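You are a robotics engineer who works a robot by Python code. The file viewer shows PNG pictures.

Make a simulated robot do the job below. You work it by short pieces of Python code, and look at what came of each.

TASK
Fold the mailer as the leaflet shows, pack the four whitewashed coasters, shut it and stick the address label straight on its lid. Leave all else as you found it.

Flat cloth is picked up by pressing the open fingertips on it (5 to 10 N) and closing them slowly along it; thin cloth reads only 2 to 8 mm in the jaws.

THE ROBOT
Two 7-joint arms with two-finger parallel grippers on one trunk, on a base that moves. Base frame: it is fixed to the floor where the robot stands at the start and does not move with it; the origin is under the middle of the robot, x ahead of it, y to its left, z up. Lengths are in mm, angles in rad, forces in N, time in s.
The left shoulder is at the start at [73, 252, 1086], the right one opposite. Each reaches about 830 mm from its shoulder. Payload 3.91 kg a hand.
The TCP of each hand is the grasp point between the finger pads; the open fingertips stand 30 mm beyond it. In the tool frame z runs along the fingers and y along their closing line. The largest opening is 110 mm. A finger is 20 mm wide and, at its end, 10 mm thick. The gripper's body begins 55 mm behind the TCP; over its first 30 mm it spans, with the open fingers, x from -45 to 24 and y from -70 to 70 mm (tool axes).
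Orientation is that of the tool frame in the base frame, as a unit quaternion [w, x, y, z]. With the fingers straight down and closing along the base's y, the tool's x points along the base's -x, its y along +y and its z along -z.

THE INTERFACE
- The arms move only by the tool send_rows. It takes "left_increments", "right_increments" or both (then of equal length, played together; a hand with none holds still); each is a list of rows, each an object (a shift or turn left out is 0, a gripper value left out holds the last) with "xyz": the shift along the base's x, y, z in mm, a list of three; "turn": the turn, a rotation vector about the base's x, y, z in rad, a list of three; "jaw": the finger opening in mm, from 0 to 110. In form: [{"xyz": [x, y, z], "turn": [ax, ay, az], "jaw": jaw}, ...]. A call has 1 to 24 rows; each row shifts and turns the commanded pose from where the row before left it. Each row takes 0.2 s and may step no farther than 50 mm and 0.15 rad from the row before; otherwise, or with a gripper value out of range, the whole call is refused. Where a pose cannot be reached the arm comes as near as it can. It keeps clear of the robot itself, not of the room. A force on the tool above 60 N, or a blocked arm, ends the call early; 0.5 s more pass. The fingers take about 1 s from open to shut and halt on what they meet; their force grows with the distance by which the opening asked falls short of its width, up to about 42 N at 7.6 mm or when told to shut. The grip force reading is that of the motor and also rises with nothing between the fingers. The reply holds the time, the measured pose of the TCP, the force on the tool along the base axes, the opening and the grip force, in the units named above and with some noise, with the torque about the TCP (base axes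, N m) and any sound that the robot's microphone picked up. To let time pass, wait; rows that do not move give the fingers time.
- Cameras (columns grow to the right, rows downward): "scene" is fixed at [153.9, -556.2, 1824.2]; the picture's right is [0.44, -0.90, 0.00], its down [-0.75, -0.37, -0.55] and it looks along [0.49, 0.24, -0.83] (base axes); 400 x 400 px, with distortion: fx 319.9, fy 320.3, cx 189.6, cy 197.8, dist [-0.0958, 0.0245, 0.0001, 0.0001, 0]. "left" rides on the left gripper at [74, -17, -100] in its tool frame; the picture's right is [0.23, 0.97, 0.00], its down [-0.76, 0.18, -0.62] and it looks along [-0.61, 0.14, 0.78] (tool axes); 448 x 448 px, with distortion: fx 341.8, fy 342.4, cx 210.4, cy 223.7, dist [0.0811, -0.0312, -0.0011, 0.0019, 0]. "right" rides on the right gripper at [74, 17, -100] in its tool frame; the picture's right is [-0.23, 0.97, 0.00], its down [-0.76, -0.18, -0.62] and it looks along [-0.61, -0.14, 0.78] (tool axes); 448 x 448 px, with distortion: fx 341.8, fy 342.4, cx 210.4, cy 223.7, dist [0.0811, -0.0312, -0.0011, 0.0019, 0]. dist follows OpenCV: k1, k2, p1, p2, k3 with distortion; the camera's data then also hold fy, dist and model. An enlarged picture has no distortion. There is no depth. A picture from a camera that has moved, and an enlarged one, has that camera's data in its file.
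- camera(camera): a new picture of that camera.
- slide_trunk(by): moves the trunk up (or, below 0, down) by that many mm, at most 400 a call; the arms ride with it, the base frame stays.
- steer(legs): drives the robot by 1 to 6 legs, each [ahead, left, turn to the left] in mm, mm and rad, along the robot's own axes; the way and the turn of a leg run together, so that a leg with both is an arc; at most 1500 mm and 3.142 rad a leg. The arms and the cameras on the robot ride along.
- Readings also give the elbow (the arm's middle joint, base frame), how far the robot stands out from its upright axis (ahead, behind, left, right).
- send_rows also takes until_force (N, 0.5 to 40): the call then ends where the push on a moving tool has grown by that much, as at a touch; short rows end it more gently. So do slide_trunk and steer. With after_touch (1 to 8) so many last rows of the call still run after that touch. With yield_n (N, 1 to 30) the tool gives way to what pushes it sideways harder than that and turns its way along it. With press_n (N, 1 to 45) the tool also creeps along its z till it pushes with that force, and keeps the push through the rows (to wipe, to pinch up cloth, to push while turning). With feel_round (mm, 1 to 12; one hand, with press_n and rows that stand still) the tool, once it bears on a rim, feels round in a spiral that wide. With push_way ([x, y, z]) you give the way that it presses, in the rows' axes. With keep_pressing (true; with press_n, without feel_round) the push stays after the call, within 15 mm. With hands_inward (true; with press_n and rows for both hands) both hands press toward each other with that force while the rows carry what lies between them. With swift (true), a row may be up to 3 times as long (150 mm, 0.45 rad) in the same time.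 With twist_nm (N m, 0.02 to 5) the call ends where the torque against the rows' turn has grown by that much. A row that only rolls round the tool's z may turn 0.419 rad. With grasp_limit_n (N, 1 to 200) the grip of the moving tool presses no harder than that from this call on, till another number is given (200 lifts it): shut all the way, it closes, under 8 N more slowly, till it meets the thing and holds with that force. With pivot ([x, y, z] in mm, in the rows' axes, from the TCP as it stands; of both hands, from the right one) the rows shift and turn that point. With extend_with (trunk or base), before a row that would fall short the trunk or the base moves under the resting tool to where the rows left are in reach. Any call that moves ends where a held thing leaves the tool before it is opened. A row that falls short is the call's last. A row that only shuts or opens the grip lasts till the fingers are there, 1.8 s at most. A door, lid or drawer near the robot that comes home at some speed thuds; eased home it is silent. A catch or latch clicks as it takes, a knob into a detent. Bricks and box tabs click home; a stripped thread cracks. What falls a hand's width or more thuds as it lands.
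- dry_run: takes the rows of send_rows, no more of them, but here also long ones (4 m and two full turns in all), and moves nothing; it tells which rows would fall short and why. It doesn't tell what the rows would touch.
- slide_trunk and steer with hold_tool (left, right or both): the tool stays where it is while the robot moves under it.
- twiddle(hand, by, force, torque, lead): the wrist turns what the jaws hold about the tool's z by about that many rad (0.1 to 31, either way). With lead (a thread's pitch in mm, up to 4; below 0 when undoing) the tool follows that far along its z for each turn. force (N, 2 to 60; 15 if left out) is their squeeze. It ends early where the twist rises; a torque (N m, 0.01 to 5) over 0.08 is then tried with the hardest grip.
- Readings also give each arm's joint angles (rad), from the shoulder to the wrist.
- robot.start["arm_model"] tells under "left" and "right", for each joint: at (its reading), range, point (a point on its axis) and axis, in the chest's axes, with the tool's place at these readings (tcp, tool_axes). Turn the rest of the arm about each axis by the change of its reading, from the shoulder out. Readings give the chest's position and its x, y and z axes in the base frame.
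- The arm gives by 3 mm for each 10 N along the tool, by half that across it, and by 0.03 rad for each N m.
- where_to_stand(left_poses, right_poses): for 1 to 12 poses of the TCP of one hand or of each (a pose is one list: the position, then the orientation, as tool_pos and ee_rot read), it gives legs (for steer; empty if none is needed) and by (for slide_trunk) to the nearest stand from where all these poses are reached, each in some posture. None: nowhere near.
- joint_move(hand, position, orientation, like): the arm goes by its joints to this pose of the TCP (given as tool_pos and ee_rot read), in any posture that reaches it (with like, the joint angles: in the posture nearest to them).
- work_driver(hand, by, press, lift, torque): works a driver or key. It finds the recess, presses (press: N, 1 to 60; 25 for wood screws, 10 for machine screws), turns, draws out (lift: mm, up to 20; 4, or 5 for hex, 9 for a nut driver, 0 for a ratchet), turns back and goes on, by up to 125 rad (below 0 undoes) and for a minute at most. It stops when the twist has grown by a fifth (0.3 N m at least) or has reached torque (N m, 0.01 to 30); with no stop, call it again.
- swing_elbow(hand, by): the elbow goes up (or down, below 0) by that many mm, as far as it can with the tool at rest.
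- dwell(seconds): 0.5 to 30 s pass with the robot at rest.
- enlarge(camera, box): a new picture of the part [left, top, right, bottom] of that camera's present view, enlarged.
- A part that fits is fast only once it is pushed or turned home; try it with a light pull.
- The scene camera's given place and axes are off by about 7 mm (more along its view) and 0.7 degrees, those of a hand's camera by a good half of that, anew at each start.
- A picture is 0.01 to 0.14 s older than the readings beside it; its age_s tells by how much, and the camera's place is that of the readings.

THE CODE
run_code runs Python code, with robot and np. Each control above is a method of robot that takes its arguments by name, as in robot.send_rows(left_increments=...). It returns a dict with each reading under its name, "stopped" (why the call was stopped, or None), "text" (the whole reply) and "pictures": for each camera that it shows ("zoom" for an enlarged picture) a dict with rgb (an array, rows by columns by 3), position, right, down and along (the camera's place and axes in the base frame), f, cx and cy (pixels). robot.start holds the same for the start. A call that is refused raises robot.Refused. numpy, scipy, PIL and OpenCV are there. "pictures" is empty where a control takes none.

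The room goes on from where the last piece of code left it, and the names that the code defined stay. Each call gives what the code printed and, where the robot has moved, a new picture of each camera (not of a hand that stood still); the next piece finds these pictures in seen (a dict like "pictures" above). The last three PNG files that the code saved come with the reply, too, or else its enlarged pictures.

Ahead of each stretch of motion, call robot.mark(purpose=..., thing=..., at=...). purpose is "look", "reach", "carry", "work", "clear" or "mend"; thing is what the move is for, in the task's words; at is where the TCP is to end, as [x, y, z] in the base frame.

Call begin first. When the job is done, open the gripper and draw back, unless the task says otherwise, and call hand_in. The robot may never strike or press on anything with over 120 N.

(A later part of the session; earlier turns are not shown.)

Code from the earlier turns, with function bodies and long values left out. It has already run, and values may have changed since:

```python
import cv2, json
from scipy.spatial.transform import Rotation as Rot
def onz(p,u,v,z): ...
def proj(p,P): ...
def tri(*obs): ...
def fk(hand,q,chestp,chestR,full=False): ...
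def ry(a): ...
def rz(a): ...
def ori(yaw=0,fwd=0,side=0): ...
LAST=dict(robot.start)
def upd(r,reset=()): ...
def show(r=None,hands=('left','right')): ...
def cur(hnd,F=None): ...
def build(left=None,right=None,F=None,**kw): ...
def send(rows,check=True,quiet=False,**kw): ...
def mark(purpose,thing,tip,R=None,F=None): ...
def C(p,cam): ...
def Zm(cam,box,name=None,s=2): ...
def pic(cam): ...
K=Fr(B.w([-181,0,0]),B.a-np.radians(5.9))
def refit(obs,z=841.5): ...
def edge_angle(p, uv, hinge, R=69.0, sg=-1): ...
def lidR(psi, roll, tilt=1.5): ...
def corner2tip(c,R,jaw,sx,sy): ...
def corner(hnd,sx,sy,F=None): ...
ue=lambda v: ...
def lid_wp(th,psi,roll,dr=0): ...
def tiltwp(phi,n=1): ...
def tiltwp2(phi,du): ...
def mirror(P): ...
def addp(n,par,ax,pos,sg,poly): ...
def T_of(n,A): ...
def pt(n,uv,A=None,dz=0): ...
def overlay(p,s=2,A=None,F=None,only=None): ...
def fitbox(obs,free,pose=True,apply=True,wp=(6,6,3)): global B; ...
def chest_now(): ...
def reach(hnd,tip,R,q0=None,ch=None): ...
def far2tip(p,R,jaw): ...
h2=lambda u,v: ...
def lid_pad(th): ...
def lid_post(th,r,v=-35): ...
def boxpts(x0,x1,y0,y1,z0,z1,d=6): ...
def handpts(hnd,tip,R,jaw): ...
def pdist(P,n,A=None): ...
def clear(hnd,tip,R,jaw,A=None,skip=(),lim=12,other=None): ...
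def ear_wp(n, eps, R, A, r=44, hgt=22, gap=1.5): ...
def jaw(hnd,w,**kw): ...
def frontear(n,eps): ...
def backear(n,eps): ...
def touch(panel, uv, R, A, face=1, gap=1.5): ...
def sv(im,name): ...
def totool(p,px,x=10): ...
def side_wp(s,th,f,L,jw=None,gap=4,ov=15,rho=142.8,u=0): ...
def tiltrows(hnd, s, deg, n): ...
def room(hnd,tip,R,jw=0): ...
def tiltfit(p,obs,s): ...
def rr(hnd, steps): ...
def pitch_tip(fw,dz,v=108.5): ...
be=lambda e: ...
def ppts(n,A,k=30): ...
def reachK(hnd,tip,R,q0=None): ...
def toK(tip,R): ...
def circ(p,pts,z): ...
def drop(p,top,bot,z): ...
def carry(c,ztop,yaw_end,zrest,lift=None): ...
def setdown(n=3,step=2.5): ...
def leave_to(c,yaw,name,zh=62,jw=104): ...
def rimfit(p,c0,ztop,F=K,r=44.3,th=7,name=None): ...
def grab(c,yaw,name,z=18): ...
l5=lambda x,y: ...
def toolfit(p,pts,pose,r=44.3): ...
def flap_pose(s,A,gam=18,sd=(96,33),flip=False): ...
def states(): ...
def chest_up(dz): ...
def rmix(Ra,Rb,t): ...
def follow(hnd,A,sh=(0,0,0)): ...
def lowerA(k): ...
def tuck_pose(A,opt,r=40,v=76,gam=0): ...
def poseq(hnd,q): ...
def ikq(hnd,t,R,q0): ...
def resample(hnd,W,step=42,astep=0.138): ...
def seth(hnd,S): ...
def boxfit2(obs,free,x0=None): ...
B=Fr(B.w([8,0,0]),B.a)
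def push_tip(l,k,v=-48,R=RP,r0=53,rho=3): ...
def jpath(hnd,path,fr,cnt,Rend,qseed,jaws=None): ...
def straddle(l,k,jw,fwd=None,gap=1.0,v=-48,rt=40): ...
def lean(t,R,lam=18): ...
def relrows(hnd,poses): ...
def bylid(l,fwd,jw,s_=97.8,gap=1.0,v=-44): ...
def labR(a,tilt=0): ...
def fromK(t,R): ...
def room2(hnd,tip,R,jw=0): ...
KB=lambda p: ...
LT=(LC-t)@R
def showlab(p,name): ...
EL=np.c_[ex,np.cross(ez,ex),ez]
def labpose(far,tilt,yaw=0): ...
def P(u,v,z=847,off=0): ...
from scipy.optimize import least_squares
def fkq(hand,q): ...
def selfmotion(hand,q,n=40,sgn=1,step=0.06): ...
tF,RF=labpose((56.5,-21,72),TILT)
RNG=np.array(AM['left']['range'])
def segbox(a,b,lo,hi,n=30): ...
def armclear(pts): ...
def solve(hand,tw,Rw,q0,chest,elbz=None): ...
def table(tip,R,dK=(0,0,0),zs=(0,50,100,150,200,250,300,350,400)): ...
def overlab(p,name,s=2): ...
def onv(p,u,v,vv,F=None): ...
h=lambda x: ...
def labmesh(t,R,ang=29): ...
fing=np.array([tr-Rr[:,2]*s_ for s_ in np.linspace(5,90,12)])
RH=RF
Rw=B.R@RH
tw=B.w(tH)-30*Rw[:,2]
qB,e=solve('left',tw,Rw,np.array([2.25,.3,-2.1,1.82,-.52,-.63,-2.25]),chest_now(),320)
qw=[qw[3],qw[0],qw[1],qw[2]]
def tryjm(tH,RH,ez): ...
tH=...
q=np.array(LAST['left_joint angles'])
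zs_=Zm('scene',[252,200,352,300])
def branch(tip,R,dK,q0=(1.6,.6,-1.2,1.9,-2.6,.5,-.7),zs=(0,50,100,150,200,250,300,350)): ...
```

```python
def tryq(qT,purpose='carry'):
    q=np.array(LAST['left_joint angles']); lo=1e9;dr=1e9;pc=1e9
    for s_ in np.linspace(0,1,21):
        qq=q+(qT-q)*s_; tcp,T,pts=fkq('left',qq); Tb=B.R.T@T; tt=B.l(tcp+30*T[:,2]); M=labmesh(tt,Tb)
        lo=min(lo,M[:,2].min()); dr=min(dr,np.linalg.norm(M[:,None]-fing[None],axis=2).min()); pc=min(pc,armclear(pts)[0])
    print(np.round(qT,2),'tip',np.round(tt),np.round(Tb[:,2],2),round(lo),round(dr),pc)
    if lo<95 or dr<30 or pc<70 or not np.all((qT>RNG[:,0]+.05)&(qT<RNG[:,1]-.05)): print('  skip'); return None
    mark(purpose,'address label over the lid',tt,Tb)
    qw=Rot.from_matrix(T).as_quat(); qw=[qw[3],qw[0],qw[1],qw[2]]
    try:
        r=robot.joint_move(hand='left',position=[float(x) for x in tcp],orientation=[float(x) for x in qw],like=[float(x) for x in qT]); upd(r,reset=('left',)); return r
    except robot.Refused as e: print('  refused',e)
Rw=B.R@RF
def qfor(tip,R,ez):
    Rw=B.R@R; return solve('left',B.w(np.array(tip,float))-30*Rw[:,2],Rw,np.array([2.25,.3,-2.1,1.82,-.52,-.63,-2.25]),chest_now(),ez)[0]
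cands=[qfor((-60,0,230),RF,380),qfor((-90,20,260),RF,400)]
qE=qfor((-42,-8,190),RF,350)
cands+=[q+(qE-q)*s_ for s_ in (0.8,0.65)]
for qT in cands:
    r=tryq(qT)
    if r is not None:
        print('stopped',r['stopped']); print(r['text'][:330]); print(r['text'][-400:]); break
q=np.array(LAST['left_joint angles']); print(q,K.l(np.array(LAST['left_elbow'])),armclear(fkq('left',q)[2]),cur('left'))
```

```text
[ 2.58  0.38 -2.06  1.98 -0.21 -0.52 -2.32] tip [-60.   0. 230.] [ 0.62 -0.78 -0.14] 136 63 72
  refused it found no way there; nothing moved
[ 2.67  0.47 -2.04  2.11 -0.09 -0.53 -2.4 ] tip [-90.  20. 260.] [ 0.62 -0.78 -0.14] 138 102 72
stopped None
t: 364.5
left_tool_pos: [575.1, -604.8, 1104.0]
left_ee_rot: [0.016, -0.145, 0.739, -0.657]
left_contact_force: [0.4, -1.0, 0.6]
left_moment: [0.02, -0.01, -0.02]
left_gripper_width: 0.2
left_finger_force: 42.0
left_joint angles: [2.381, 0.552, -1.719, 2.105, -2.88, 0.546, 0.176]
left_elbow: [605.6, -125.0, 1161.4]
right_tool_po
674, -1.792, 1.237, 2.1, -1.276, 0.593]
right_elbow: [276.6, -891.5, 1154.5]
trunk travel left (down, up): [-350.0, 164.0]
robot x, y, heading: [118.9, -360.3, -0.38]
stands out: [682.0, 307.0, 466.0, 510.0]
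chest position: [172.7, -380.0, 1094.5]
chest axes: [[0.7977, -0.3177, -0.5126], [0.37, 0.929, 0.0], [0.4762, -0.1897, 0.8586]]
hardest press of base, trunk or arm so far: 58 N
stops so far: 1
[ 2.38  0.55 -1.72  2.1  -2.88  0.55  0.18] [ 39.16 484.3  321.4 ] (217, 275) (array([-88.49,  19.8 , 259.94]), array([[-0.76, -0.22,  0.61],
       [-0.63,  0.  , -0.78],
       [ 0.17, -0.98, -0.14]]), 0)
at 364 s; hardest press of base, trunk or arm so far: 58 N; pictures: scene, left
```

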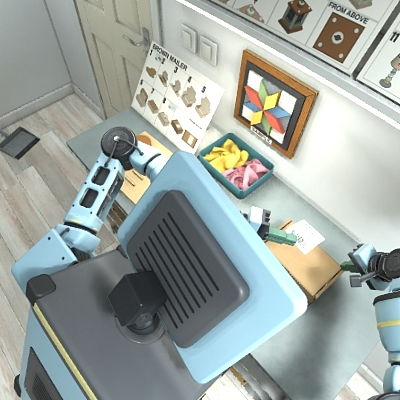

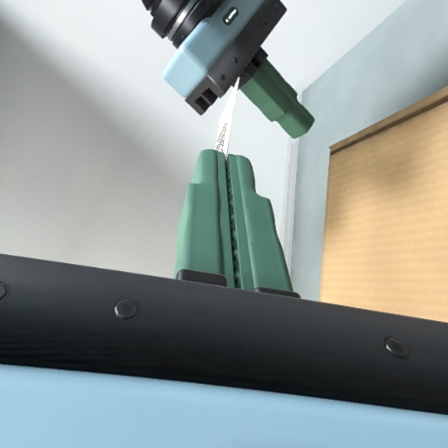

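```python
t0,R0,_=cur('left')
def longrows(W,F=B):
    rows=[];t,R=t0,R0
    for tt,RR in W:
        tt=np.array(tt,float)
        d=(tt-30*RR[:,2])-(t-30*R[:,2]); rv=Rot.from_matrix(RR@R.T).as_rotvec()
        rows.append({'xyz':[float(x) for x in F.R@d],'turn':[float(x) for x in F.R@rv]}); t,R=tt,RR
    return rows,R
def probe(W,sg,n=16,st=0.2):
    rows,R=longrows(W); z=B.R@R[:,2]
    rows+= [{'turn':[float(x) for x in sg*st*z]} for _ in range(n)]
    return robot.dry_run(left_increments=rows)['text']
WA=[((-42,-8,146),RF)]
WB=[((-55,45,240),rz(-30)@RF),((-50,35,185),rz(-22)@RF),((-42,-8,146),RF)]
for nm,W in(('A',WA),('B',WB)):
    for sg in(1,-1): print(nm,sg,probe(W,sg)[:700],'\n')
```

```text
A 1 left hand would fall short: row 15, 16, 17 (row 15: joint 5, 7 at its end (1 is at the shoulder); short by 2.0 mm and 0.157 rad; another posture of the arm reaches the last pose; with extend_with the robot looks for a place from which the rows are in reach) 

A -1 every row is in reach 

B 1 left hand would fall short: row 17, 18, 19 (row 17: joint 5, 7 at its end (1 is at the shoulder); short by 2.0 mm and 0.157 rad; another posture of the arm reaches the last pose; with extend_with the robot looks for a place from which the rows are in reach) 

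B -1 every row is in reach
at 364 s; hardest press of base, trunk or arm so far: 58 N; pictures: scene
```

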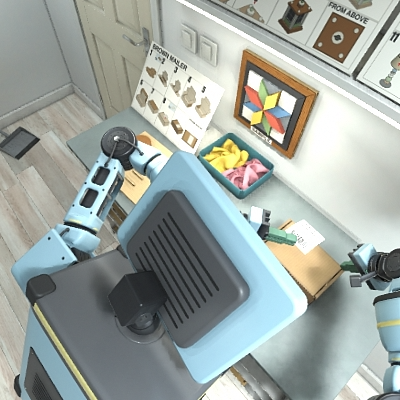

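```python
import re
def cls(W,n=16):
    out=[]
    for sg in(1,-1):
        t_=probe(W,sg,n=min(n,24-len(W)))
        m=re.search(r'\(row (\d+): ([^(;]*)',t_)
        out.append((int(m.group(1))-len(W),m.group(2)) if m else None)
    return out
def pitchup(R,deg):
    z=R[:,2]; a=np.cross(z,[0,0,1.]); a/=np.linalg.norm(a); return Rot.from_rotvec(a*np.radians(deg)).as_matrix()@R
END=((-42,-8,146),RF)
for yaw in(-30,-45,-60):
    for pu in(0,20):
        W=[((-70,45,250),rz(yaw)@RF),((-60,35,190),pitchup(rz(yaw*.6)@RF,pu)),END]
        print(yaw,pu,cls(W))
def qpath(qs,n):
    W=[]
    for a_,b_ in zip(qs[:-1],qs[1:]):
        for s_ in np.linspace(0,1,n+1)[1:]:
            tcp,T,_=fkq('left',np.array(a_)+(np.array(b_)-np.array(a_))*s_); W.append((B.l(tcp+30*T[:,2]),B.R.T@T))
    return W
qH=qfor((-42,-8,146),RF,320)
print('lin',cls(qpath([q,qH],8)))
q1=q.copy(); q1[5]=-0.3
W=qpath([q,q1,[2.4,0.4,-2.0,1.95,-1.4,-0.5,-1.3],qH],2); print('q6',cls(W)); print([np.round(w[0]) for w in W])
```

```text
-30 0 [(14, 'joint 5, 7 at its end '), None]
-30 20 [(14, 'joint 5, 7 at its end '), None]
-45 0 [(14, 'joint 5, 7 at its end '), None]
-45 20 [(14, 'joint 5, 7 at its end '), None]
-60 0 [(14, 'joint 5, 7 at its end '), None]
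-60 20 [(14, 'joint 5, 7 at its end '), None]
lin [(14, 'joint 5, 7 at its end '), None]
q6 [(14, 'joint 5, 7 at its end '), None]
[array([-173.,  -20.,  262.]), array([-265.,  -23.,  269.]), array([-231.,  -39.,  264.]), array([-147.,  -42.,  238.]), array([-90., -32., 203.]), array([-42.,  -8., 146.])]
at 364 s; hardest press of base, trunk or arm so far: 58 N; pictures: scene
```

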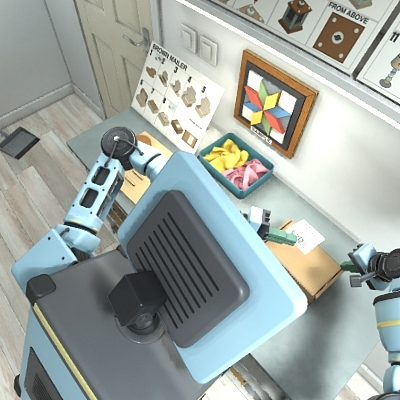

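```python
def solveq5(tip,R,q5,dK=(0,0,0),q0=(1.8,.5,-1.4,1.9,-2.55,.5,-.7)):
    cp,cR=chest_now(); ch=(cp+K.R@np.array(dK,float),cR); Rw=B.R@R; tw=B.w(np.array(tip,float))-30*Rw[:,2]
    def res(q):
        t,T=fk('left',q,*ch); return np.r_[(t-tw)/200,Rot.from_matrix(T@Rw.T).as_rotvec(),q[4]-q5]
    o=least_squares(res,np.array(q0)); pts=fk('left',o.x,*ch,full=True)[2]
    return o.x,np.linalg.norm(o.fun),pts
Rt=lambda tilt,yaw=0: rz(yaw)@ry(tilt)@EL.T
hingeT=(LT[2]+LT[3])/2+((LT[0]+LT[1])/2-(LT[2]+LT[3])/2)/3
def tipfor(hinge,tilt,yaw=0): return np.array(hinge,float)-Rt(tilt,yaw)@hingeT
for tilt in(12.5,25,30,35,40,45):
    tp=tipfor((-19,-21,77),tilt); R=Rt(tilt)
    fc=np.array([[x,10,0] for x in(-10,10)]+[[x,14,-25] for x in(-10,10)])@R.T+tp
    print('tilt',tilt,'tip',np.round(tp,1),'lower finger z',np.round(fc[:,2],1))
    for q5 in(-2.8,-2.55,-2.3):
        qq,e,pts=solveq5(tp,R,q5); print('    ',q5,np.round(qq,2),round(e,4),np.round(K.l(pts[3])),armclear(pts))
```

```text
tilt 12.5 tip [-46.9 -18.7  83.1] lower finger z [71.6 75.  71.1 74.5]
     -2.8 [ 1.4   0.32 -1.13  1.82 -2.8   0.51 -0.82] 0.0 [  5. 417.  43.] (0, 36)
     -2.55 [ 1.09  0.09 -0.74  1.82 -2.55  0.7  -1.47] 0.0 [-55. 348. -28.] (50, 0)
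     -2.3 [ 1.02  0.01 -0.6   1.77 -2.34  0.75 -1.78] 0.0908 [-70. 324. -39.] (62, 0)
tilt 25 tip [-44.9 -18.7  89. ] lower finger z [76.6 83.2 79.7 86.2]
     -2.8 [ 1.82  0.39 -1.52  1.81 -2.8   0.48 -0.21] 0.0 [ 56. 439. 156.] (63, 126)
     -2.55 [ 1.49  0.32 -1.13  1.81 -2.55  0.64 -0.79] 0.0 [ 22. 416.  67.] (0, 60)
     -2.3 [ 1.33  0.22 -0.89  1.77 -2.33  0.74 -1.19] 0.0796 [ -1. 389.  26.] (0, 19)
tilt 30 tip [-43.8 -18.7  91.2] lower finger z [78.6 86.4 83.1 90.8]
     -2.8 [ 2.01  0.38 -1.7   1.8  -2.8   0.43  0.04] 0.0 [ 67. 437. 208.] (98, 136)
     -2.55 [ 1.75  0.38 -1.4   1.8  -2.55  0.54 -0.45] 0.0 [ 52. 435. 138.] (53, 131)
     -2.3 [ 1.46  0.27 -1.01  1.77 -2.32  0.74 -0.99] 0.0547 [ 20. 404.  58.] (0, 51)
tilt 35 tip [-42.5 -18.7  93.3] lower finger z [80.7 89.6 86.4 95.3]
     -2.8 [ 2.17  0.35 -1.86  1.77 -2.8   0.35  0.27] 0.0 [ 72. 428. 255.] (129, 146)
     -2.55 [ 1.99  0.38 -1.65  1.77 -2.55  0.44 -0.14] 0.0 [ 67. 436. 205.] (103, 146)
     -2.3 [ 1.57  0.31 -1.12  1.76 -2.31  0.73 -0.81] 0.0209 [ 36. 413.  87.] (10, 80)
tilt 40 tip [-41.  -18.7  95.3] lower finger z [82.6 92.6 89.7 99.7]
     -2.8 [ 2.3   0.31 -1.98  1.75 -2.8   0.27  0.47] 0.0 [ 72. 415. 293.] (153, 155)
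     -2.55 [ 2.19  0.35 -1.85  1.74 -2.55  0.32  0.12] 0.0 [ 72. 426. 262.] (139, 155)
     -2.3 [ 1.94  0.38 -1.55  1.74 -2.3   0.49 -0.36] 0.0 [ 66. 434. 192.] (101, 155)
tilt 45 tip [-39.3 -18.7  97.1] lower finger z [ 84.6  95.5  92.9 103.9]
     -2.8 [ 2.4   0.27 -2.08  1.71 -2.8   0.18  0.65] 0.0 [ 69. 402. 323.] (172, 164)
     -2.55 [ 2.34  0.29 -2.01  1.71 -2.55  0.21  0.34] 0.0 [ 71. 410. 306.] (165, 164)
     -2.3 [ 2.24  0.33 -1.88  1.71 -2.3   0.28 -0.01] 0.0 [ 72. 421. 277.] (152, 164)
at 364 s; hardest press of base, trunk or arm so far: 58 N; pictures: none, as the robot has not moved
```

```python
TL=40; RL=Rt(TL)
tHov=tipfor((10.8,-21,160),TL); print(tHov)
t0,R0,_=cur('left')
W=[]
for s_ in (0.1,0.27,0.48,0.69,0.86,0.97,1.0):
    W.append((t0+(tHov-t0)*s_**1.2,rmix(R0,RL,min(1,s_*1.05)),0,1))
for w in W:
    qq,e,pts=solveq5(w[0],w[1],-2.55); M=labmesh(w[0],w[1],50)
    print(np.round(w[0]),round(e,3),np.round(K.l(pts[3])),armclear(pts),round(M[:,2].min()),round(np.linalg.norm(M[:,None]-fing[None],axis=2).min()))
rows=build(left=W)
mark('carry','address label over the lid',tHov,RL)
r=send(rows)
q=np.array(LAST['left_joint angles']); print(q,K.l(np.array(LAST['left_elbow'])),armclear(fkq('left',q)[2]),cur('left'))
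zs_=Zm('scene',[262,205,352,295]); overlab(zs_,'a.png')
```

```text
[-11.15 -18.73 178.28]
[-84.  17. 255.] 0.0 [ 51. 481. 231.] (151, 224) 189 104
[-72.  12. 243.] 0.0 [ 51. 478. 280.] (197, 272) 175 91
[-56.   4. 226.] 0.0 [ 49. 461. 326.] (221, 265) 155 72
[-39.  -5. 208.] 0.0 [ 49. 435. 358.] (232, 256) 134 57
[-24. -12. 192.] 0.0 [ 49. 410. 376.] (237, 248) 116 50
[-14. -17. 181.] 0.0 [ 51. 394. 380.] (237, 241) 105 45
[-11. -19. 178.] 0.0 [ 53. 392. 377.] (235, 238) 102 44
stopped: None ["left joints allow a turn about the tool's z of: [3.84, -4.363]", 'hardest press of base, trunk or arm so far: 58 N', 'stops so far: 1']
  left tip [-12.4 -17.3 177.9] z [ 0.48 -0.78 -0.41] y [-0.64  0.   -0.77] F [-0.3 -0.1 -0.3] jaw 0.2 g 41.7 q [ 2.48  0.29 -1.98  1.64 -2.08  0.18 -0.09]
[ 2.48  0.29 -1.98  1.64 -2.08  0.17 -0.09] [ 59.79 407.88 349.  ] (225, 238) (array([-12.36, -17.34, 177.91]), array([[-0.59, -0.64,  0.48],
       [-0.63,  0.  , -0.78],
       [ 0.5 , -0.77, -0.41]]), 0)
at 366 s; hardest press of base, trunk or arm so far: 58 N; pictures: scene, left, a.png
```

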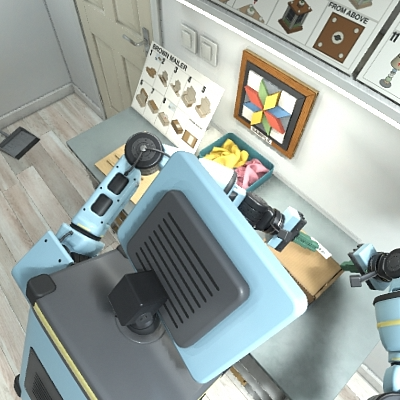

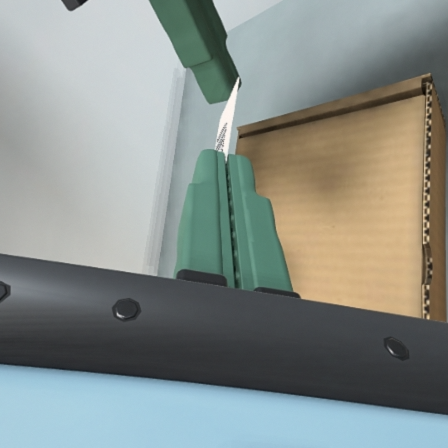

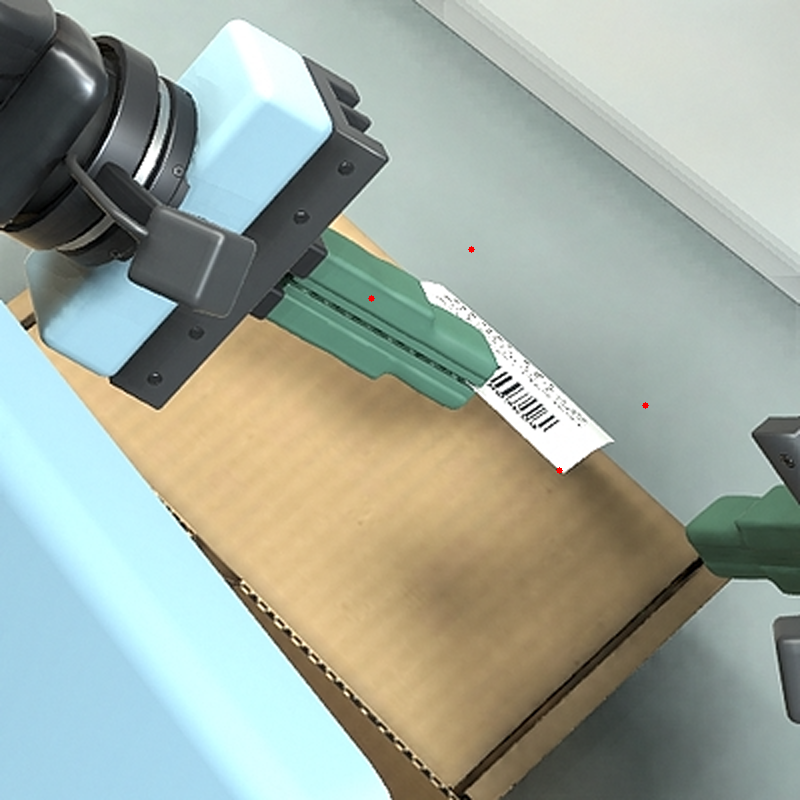

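```python
t,R,_=cur('left'); Pn=LT@R.T+t; print(np.round(Pn,1))
for nm,px,vv in(('farL',(432,281),Pn[0,1]),('farR',(614,441),Pn[1,1]),('nearR',(564,474),Pn[2,1])):
    print(nm,np.round(onv(zs_,h(px[0]),h(px[1]),vv),1))
def drawB(p,polys,name,s=2,cols=None):
    o=cv2.resize(p['rgb'],None,fx=s,fy=s,interpolation=cv2.INTER_CUBIC)
    for i,pl in enumerate(polys):
        qq=((proj(p,B.w(np.array(pl,float)))+.5)*s-.5)
        cv2.polylines(o,[np.round(qq*16).astype(np.int32)],True,(cols or [(255,0,0),(0,0,255),(0,160,0)])[i%3],1,cv2.LINE_AA,4)
    sv(o,name)
lidP=[(-67,-103,71.5),(-67,103,71.5),(69.5,103,71.5),(69.5,-103,71.5)]
tgt=[(-57,-59,71.5),(-57,17,71.5),(57,17,71.5),(57,-59,71.5)]
drawB(zs_,[lidP,tgt],'a.png')
l=pic('left'); drawB(l,[lidP,tgt],'b.png')
r_=pic('right'); drawB(r_,[lidP,tgt],'c.png')
```

```text
[[ 67.8  18.7 111.6]
 [ 68.2 -57.5 111. ]
 [-19.4 -57.3 183.7]
 [-19.8  18.1 183.9]]
farL [ 44.3  18.7 116.1]
farR [ 74.6 -57.5  71. ]
nearR [  6.7 -57.3 141.8]
at 366 s; hardest press of base, trunk or arm so far: 58 N; pictures: a.png, b.png, c.png
```

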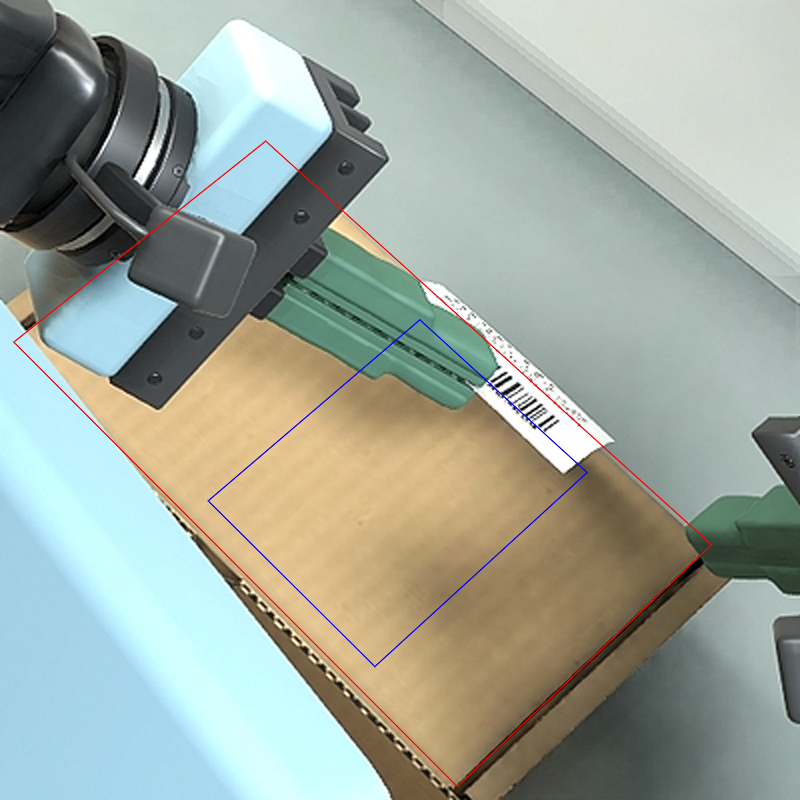

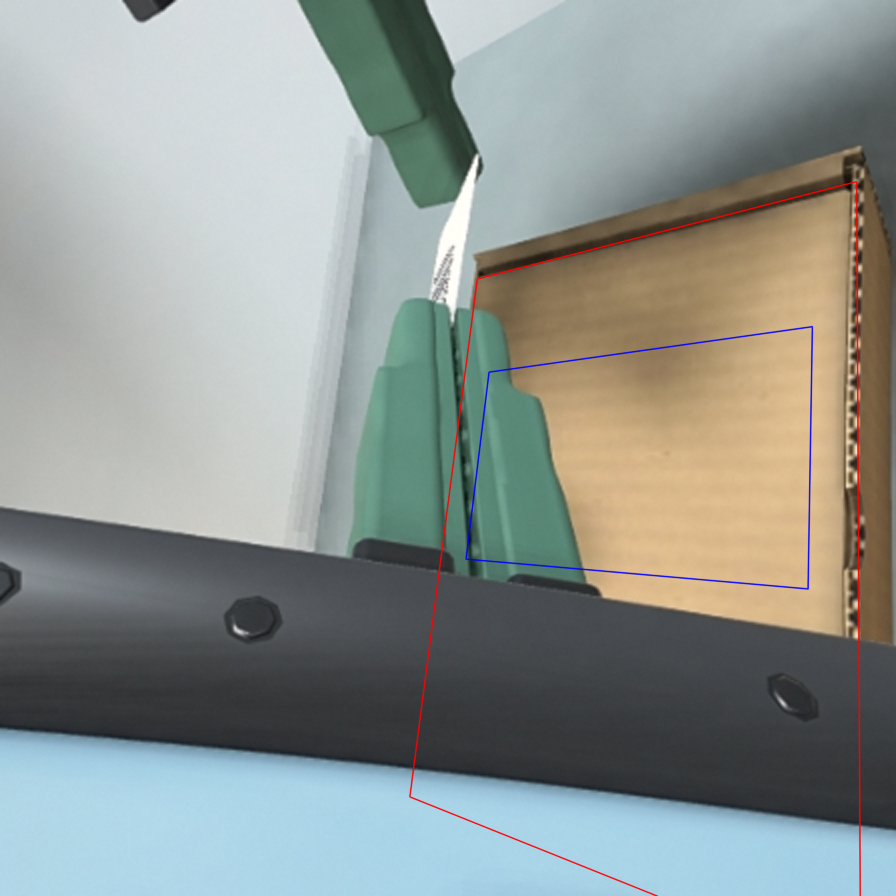

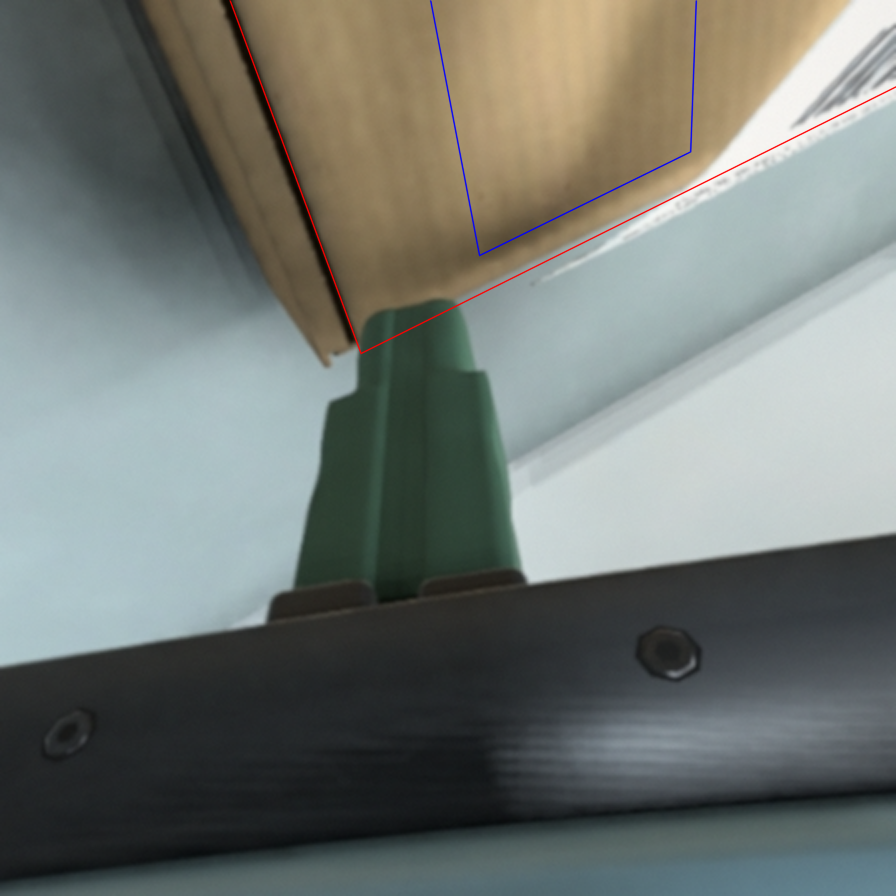

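```python
X,res_=tri((zs_,h(614),h(441)),(r_,h(531),h(285))); print('farR',np.round(B.l(X),1),res_)
# near-right corner from left+scene
X2,res_=tri((zs_,h(564),h(474)),(l,h(479),h(154))); print('nearR',np.round(B.l(X2),1),res_)
# direction of the far edge, assuming it is level
zf=B.l(X)[2]
a_=B.l(onz(zs_,h(432),h(281),840+zf)); b_=B.l(onz(zs_,h(614),h(441),840+zf)); print(a_,b_,np.degrees(np.arctan2(-(a_-b_)[0],(a_-b_)[1])),np.linalg.norm(a_-b_))
# lid back edge and right edge in the same picture
for nm,pa,pb in(('back',(345,218),(690,530)),('front',(215,553),(455,788)),('right',(458,786),(698,560))):
    a_=B.l(onz(zs_,h(pa[0]),h(pa[1]),911.5)); b_=B.l(onz(zs_,h(pb[0]),h(pb[1]),911.5)); d=a_-b_; print(nm,np.round(a_,1),np.round(b_,1),round(np.degrees(np.arctan2(-d[0],d[1])),1))
zz=Zm('scene',[300,228,345,273],'a.png')
zr=Zm('right',[240,0,448,208],'b.png')
tFin=tipfor((-17,-21,77),TL); print(tFin)
H=handpts('left',tFin,RL,0)
for k,v in H.items():
    d=np.linalg.norm(np.maximum(0,np.maximum(np.array([-71,-115,0])-v,v-np.array([71,115,72]))),axis=1).min(); print(k,round(d,1),round(v[:,2].min()))
```

```text
farR [ 55.4 -58.6 100.1] [0.4, 0.4]
nearR [-18.1 -58.8 184.2] [1.1, 1.1]
[ 54.56  20.73 100.11] [ 55.88 -58.59 100.11] 0.9592404357993489 79.33073743933797
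back [67.8 61.9 71.5] [ 68.  -95.2  71.5] 0.1
front [-69.6   2.1  71.5] [ -68.  -103.    71.5] 0.9
right [ -66.7 -103.2   71.5] [  61.1 -103.8   71.5] 89.8
[-38.95 -18.73  95.28]
fing 10.6 83
body 18.8 70
cam 125.3 177
wrist 74.1 118
at 366 s; hardest press of base, trunk or arm so far: 58 N; pictures: a.png, b.png
```

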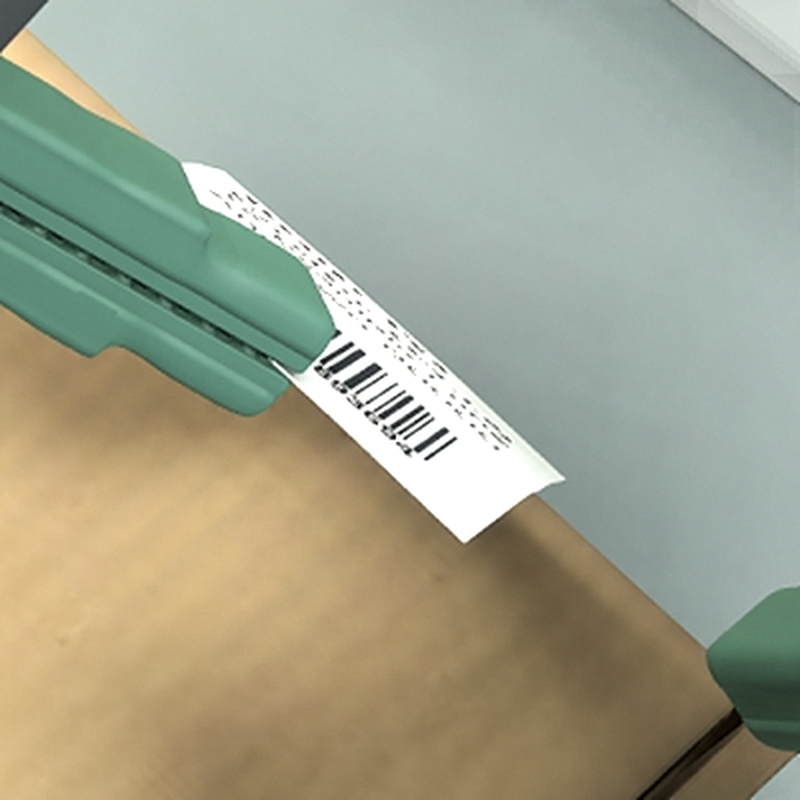

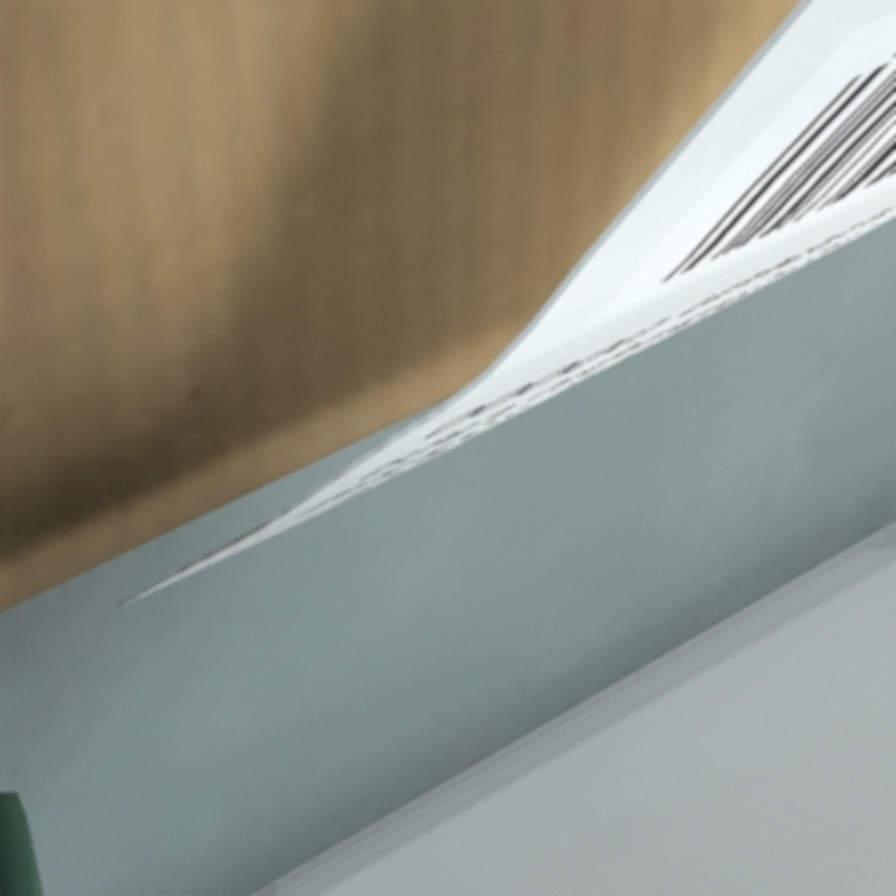

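```python
t0,R0,_=cur('left')
FAR=np.array([57.2,71.5]); W=[]
def arc(a): return tipfor((FAR[0]-75.6*np.cos(np.radians(a)),-20,FAR[1]+75.6*np.sin(np.radians(a))),TL)
a0=51.8; tc=arc(a0); print('touch',tc,'now',t0)
for s_ in(0.25,0.6,0.87,1.0): W.append((t0+(tc-t0)*s_,RL,0,1))
for a in(47,41,34,27,20,14,9,5.5,3.5): W.append((arc(a),RL,0,1))
print(np.round(W[-1][0],1))
rows=build(left=W)
mark('carry','address label onto the lid',W[-1][0],RL)
r=send(rows)
q=np.array(LAST['left_joint angles']); print(K.l(np.array(LAST['left_elbow'])),armclear(fkq('left',q)[2]))
tgt=[(-56.5,-58,71.5),(-56.5,18,71.5),(57.2,18,71.5),(57.2,-58,71.5)]
zs_=Zm('scene',[268,222,340,294]); drawB(zs_,[lidP,tgt],'a.png')
l=pic('left'); drawB(l,[lidP,tgt],'b.png')
r_=pic('right'); drawB(r_,[lidP,tgt],'c.png')
```

```text
touch [-11.5  -17.73 149.19] now [-12.36 -17.34 177.91]
[-40.2 -17.7  94.4]
stopped: None ["left joints allow a turn about the tool's z of: [3.491, -4.363]", 'hardest press of base, trunk or arm so far: 58 N', 'stops so far: 1']
  left tip [-39.4 -19.4  92.8] z [ 0.48 -0.78 -0.4 ] y [-0.65 -0.01 -0.76] F [-1.1  0.2 -0.3] jaw 0.2 g 41.9 q [ 2.13  0.36 -1.77  1.74 -2.46  0.36 -0.03]
[ 72.67 428.45 241.7 ] (129, 154)
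at 369 s; hardest press of base, trunk or arm so far: 58 N; pictures: scene, left, a.png, b.png, c.png
```

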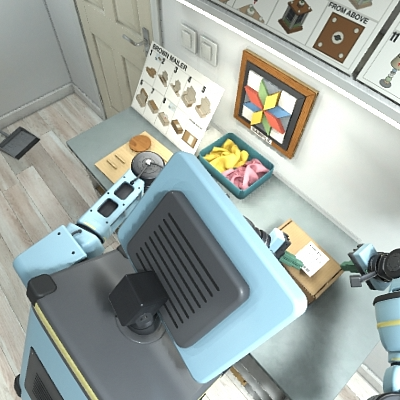

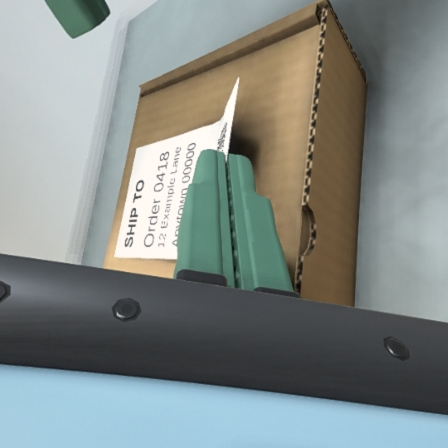

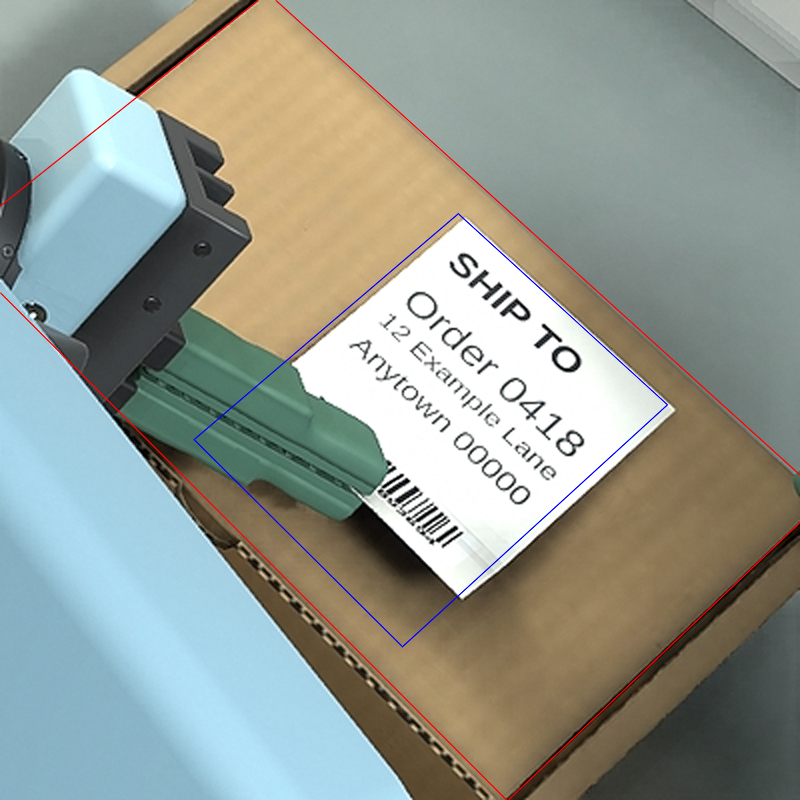

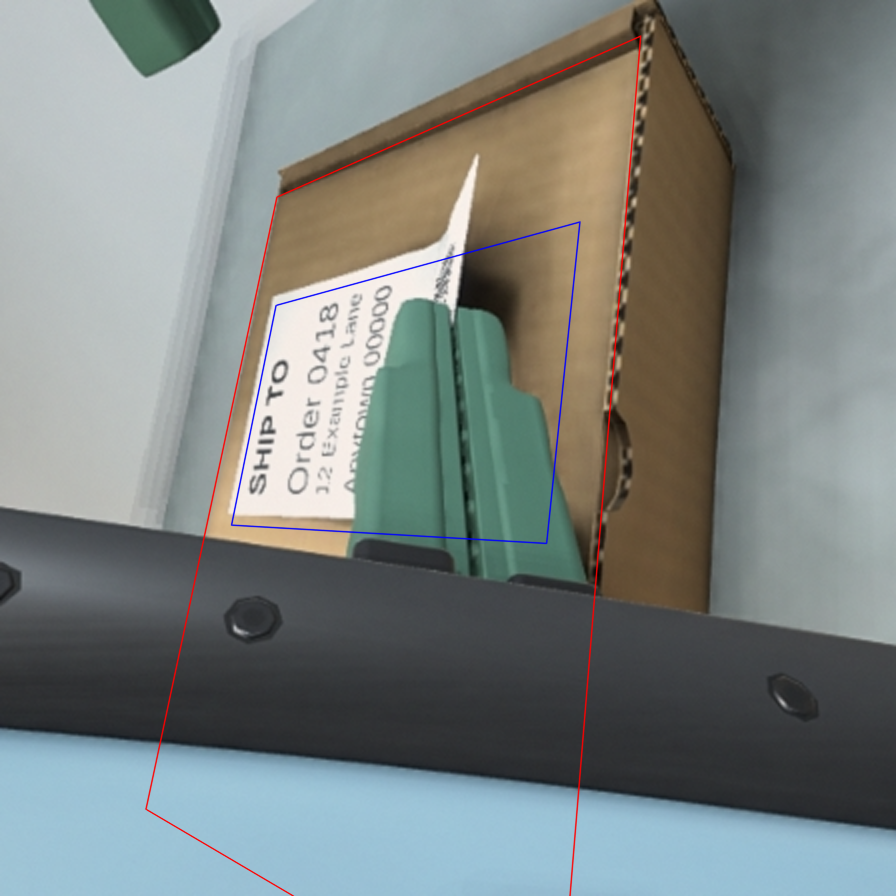

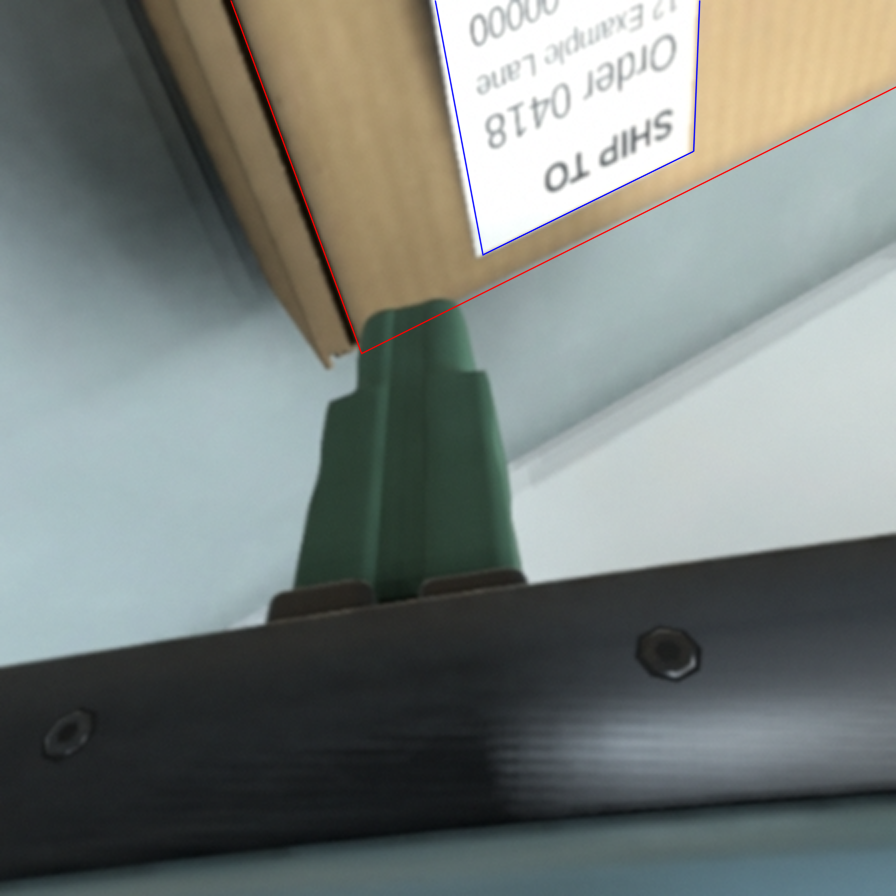

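```python
tl,Rl,_=cur('left'); tr,Rr,_=cur('right')
RP=ori(0,8,20)
from scipy.spatial import cKDTree
def hdist(a,b): 
    O=cKDTree(np.vstack(list(handpts(*a).values()))); return round(O.query(np.vstack(list(handpts(*b).values())))[0].min())
pin=np.array([47,-13,76.5])
print(hdist(('left',tl,Rl,30),('right',pin,RP,0)), np.round(RP[:,2],2))
W=[(tr+(pin+[0,0,9]-tr)*np.array([s_,s_,s_**1.6]),rmix(Rr,RP,s_),0,1) for s_ in(0.15,0.45,0.75,0.93,1.0)]
mark('work','press the address label on',pin,RP)
r=send(build(right=W),quiet=True)
r=send({'right':[{'xyz':[0,0,-4]} for _ in range(5)]},until_force=3)
r_=pic('right'); drawB(r_,[lidP,tgt],'c.png')
```

```text
40 [ 0.14  0.34 -0.93]
stopped: stopped in row 5 (right hand): the force on the tool changed by as much as was asked; the commanded pose now lies on the row's line, as far along as the tool got ["right joints allow a turn about the tool's z of: [2.443, -3.84]", 'hardest press of base, trunk or arm so far: 58 N', 'stops so far: 1', "stopped in row 5 (right hand): the force on the tool changed by as much as was asked; the commanded pose now lies on the row's line, as far along as the tool got"]
  right tip [ 48.1 -13.5  76.2] z [ 0.14  0.34 -0.93] y [-0.    0.94  0.34] F [ 0.  -0.8  1. ] jaw 0.2 g 1.7 q [ 2.33  0.47 -1.85  1.23  1.97 -1.13  0.77]
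at 372 s; hardest press of base, trunk or arm so far: 58 N; pictures: scene, right, c.png
```

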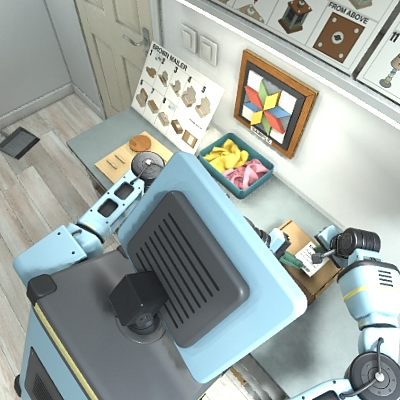

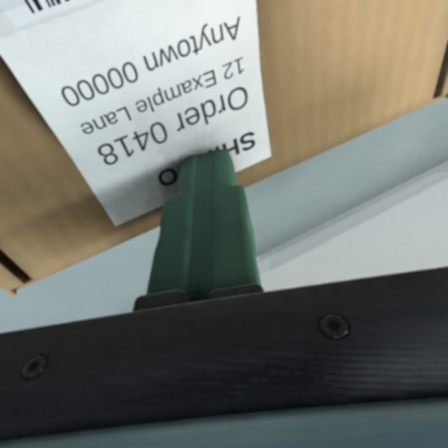

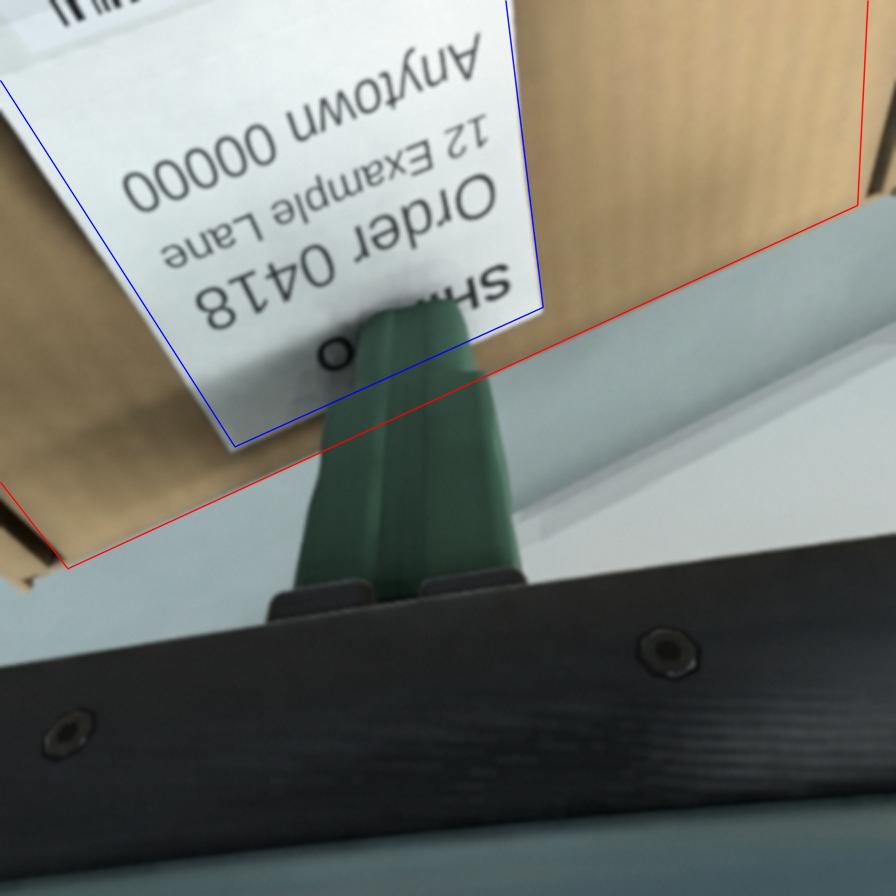

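```python
r=send({'right':[{'xyz':[0,0,-2]},{'xyz':[0,0,-1.5]}]})
tl,Rl,_=cur('left')
up=-RL[:,1]
p1=tl+up*3
out_=p1+np.array([-30,26,14.])
W=[(p1,RL,14,1),(p1+up*1,RL,14,1),(p1+up*1+(out_-p1)*.12,RL,14,1),(p1+(out_-p1)*.45,RL,14,1),(p1+(out_-p1)*.8,RL,14,1),(out_,RL,14,1)]
mark('clear','address label',out_,RL)
r=send(build(left=W)); show(r,('right',))
q=np.array(LAST['left_joint angles']); print(K.l(np.array(LAST['left_elbow'])),armclear(fkq('left',q)[2]))
zs_=Zm('scene',[268,222,340,294]); drawB(zs_,[lidP,tgt],'a.png')
l=pic('left'); drawB(l,[lidP,tgt],'b.png')
```

```text
stopped: None ["right joints allow a turn about the tool's z of: [2.443, -3.84]", 'hardest press of base, trunk or arm so far: 58 N', 'stops so far: 1']
  right tip [ 48.9 -13.5  74.7] z [ 0.14  0.34 -0.93] y [-0.    0.94  0.35] F [-0.4 -1.3  6.1] jaw 0.2 g 1.4 q [ 2.33  0.48 -1.84  1.23  1.97 -1.13  0.77]
stopped: None ["left joints allow a turn about the tool's z of: [3.491, -4.363]", 'hardest press of base, trunk or arm so far: 58 N', 'stops so far: 1']
  left tip [-69.4   5.2 110.2] z [ 0.48 -0.78 -0.4 ] y [-0.64 -0.   -0.77] F [ 0.9 -0.3  0.2] jaw 14.0 g 0.1 q [ 2.14  0.47 -1.74  1.9  -2.46  0.43 -0.02]
stopped: None ["left joints allow a turn about the tool's z of: [3.491, -4.363]", 'hardest press of base, trunk or arm so far: 58 N', 'stops so far: 1']
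  right tip [ 48.9 -13.3  74.7] z [ 0.14  0.34 -0.93] y [-0.    0.94  0.35] F [-0.6 -0.2  6.2] jaw 0.2 g 2.3 q [ 2.33  0.48 -1.84  1.23  1.97 -1.13  0.77]
[ 57.91 462.93 247.6 ] (135, 171)
at 374 s; hardest press of base, trunk or arm so far: 58 N; pictures: scene, left, a.png, b.png
```

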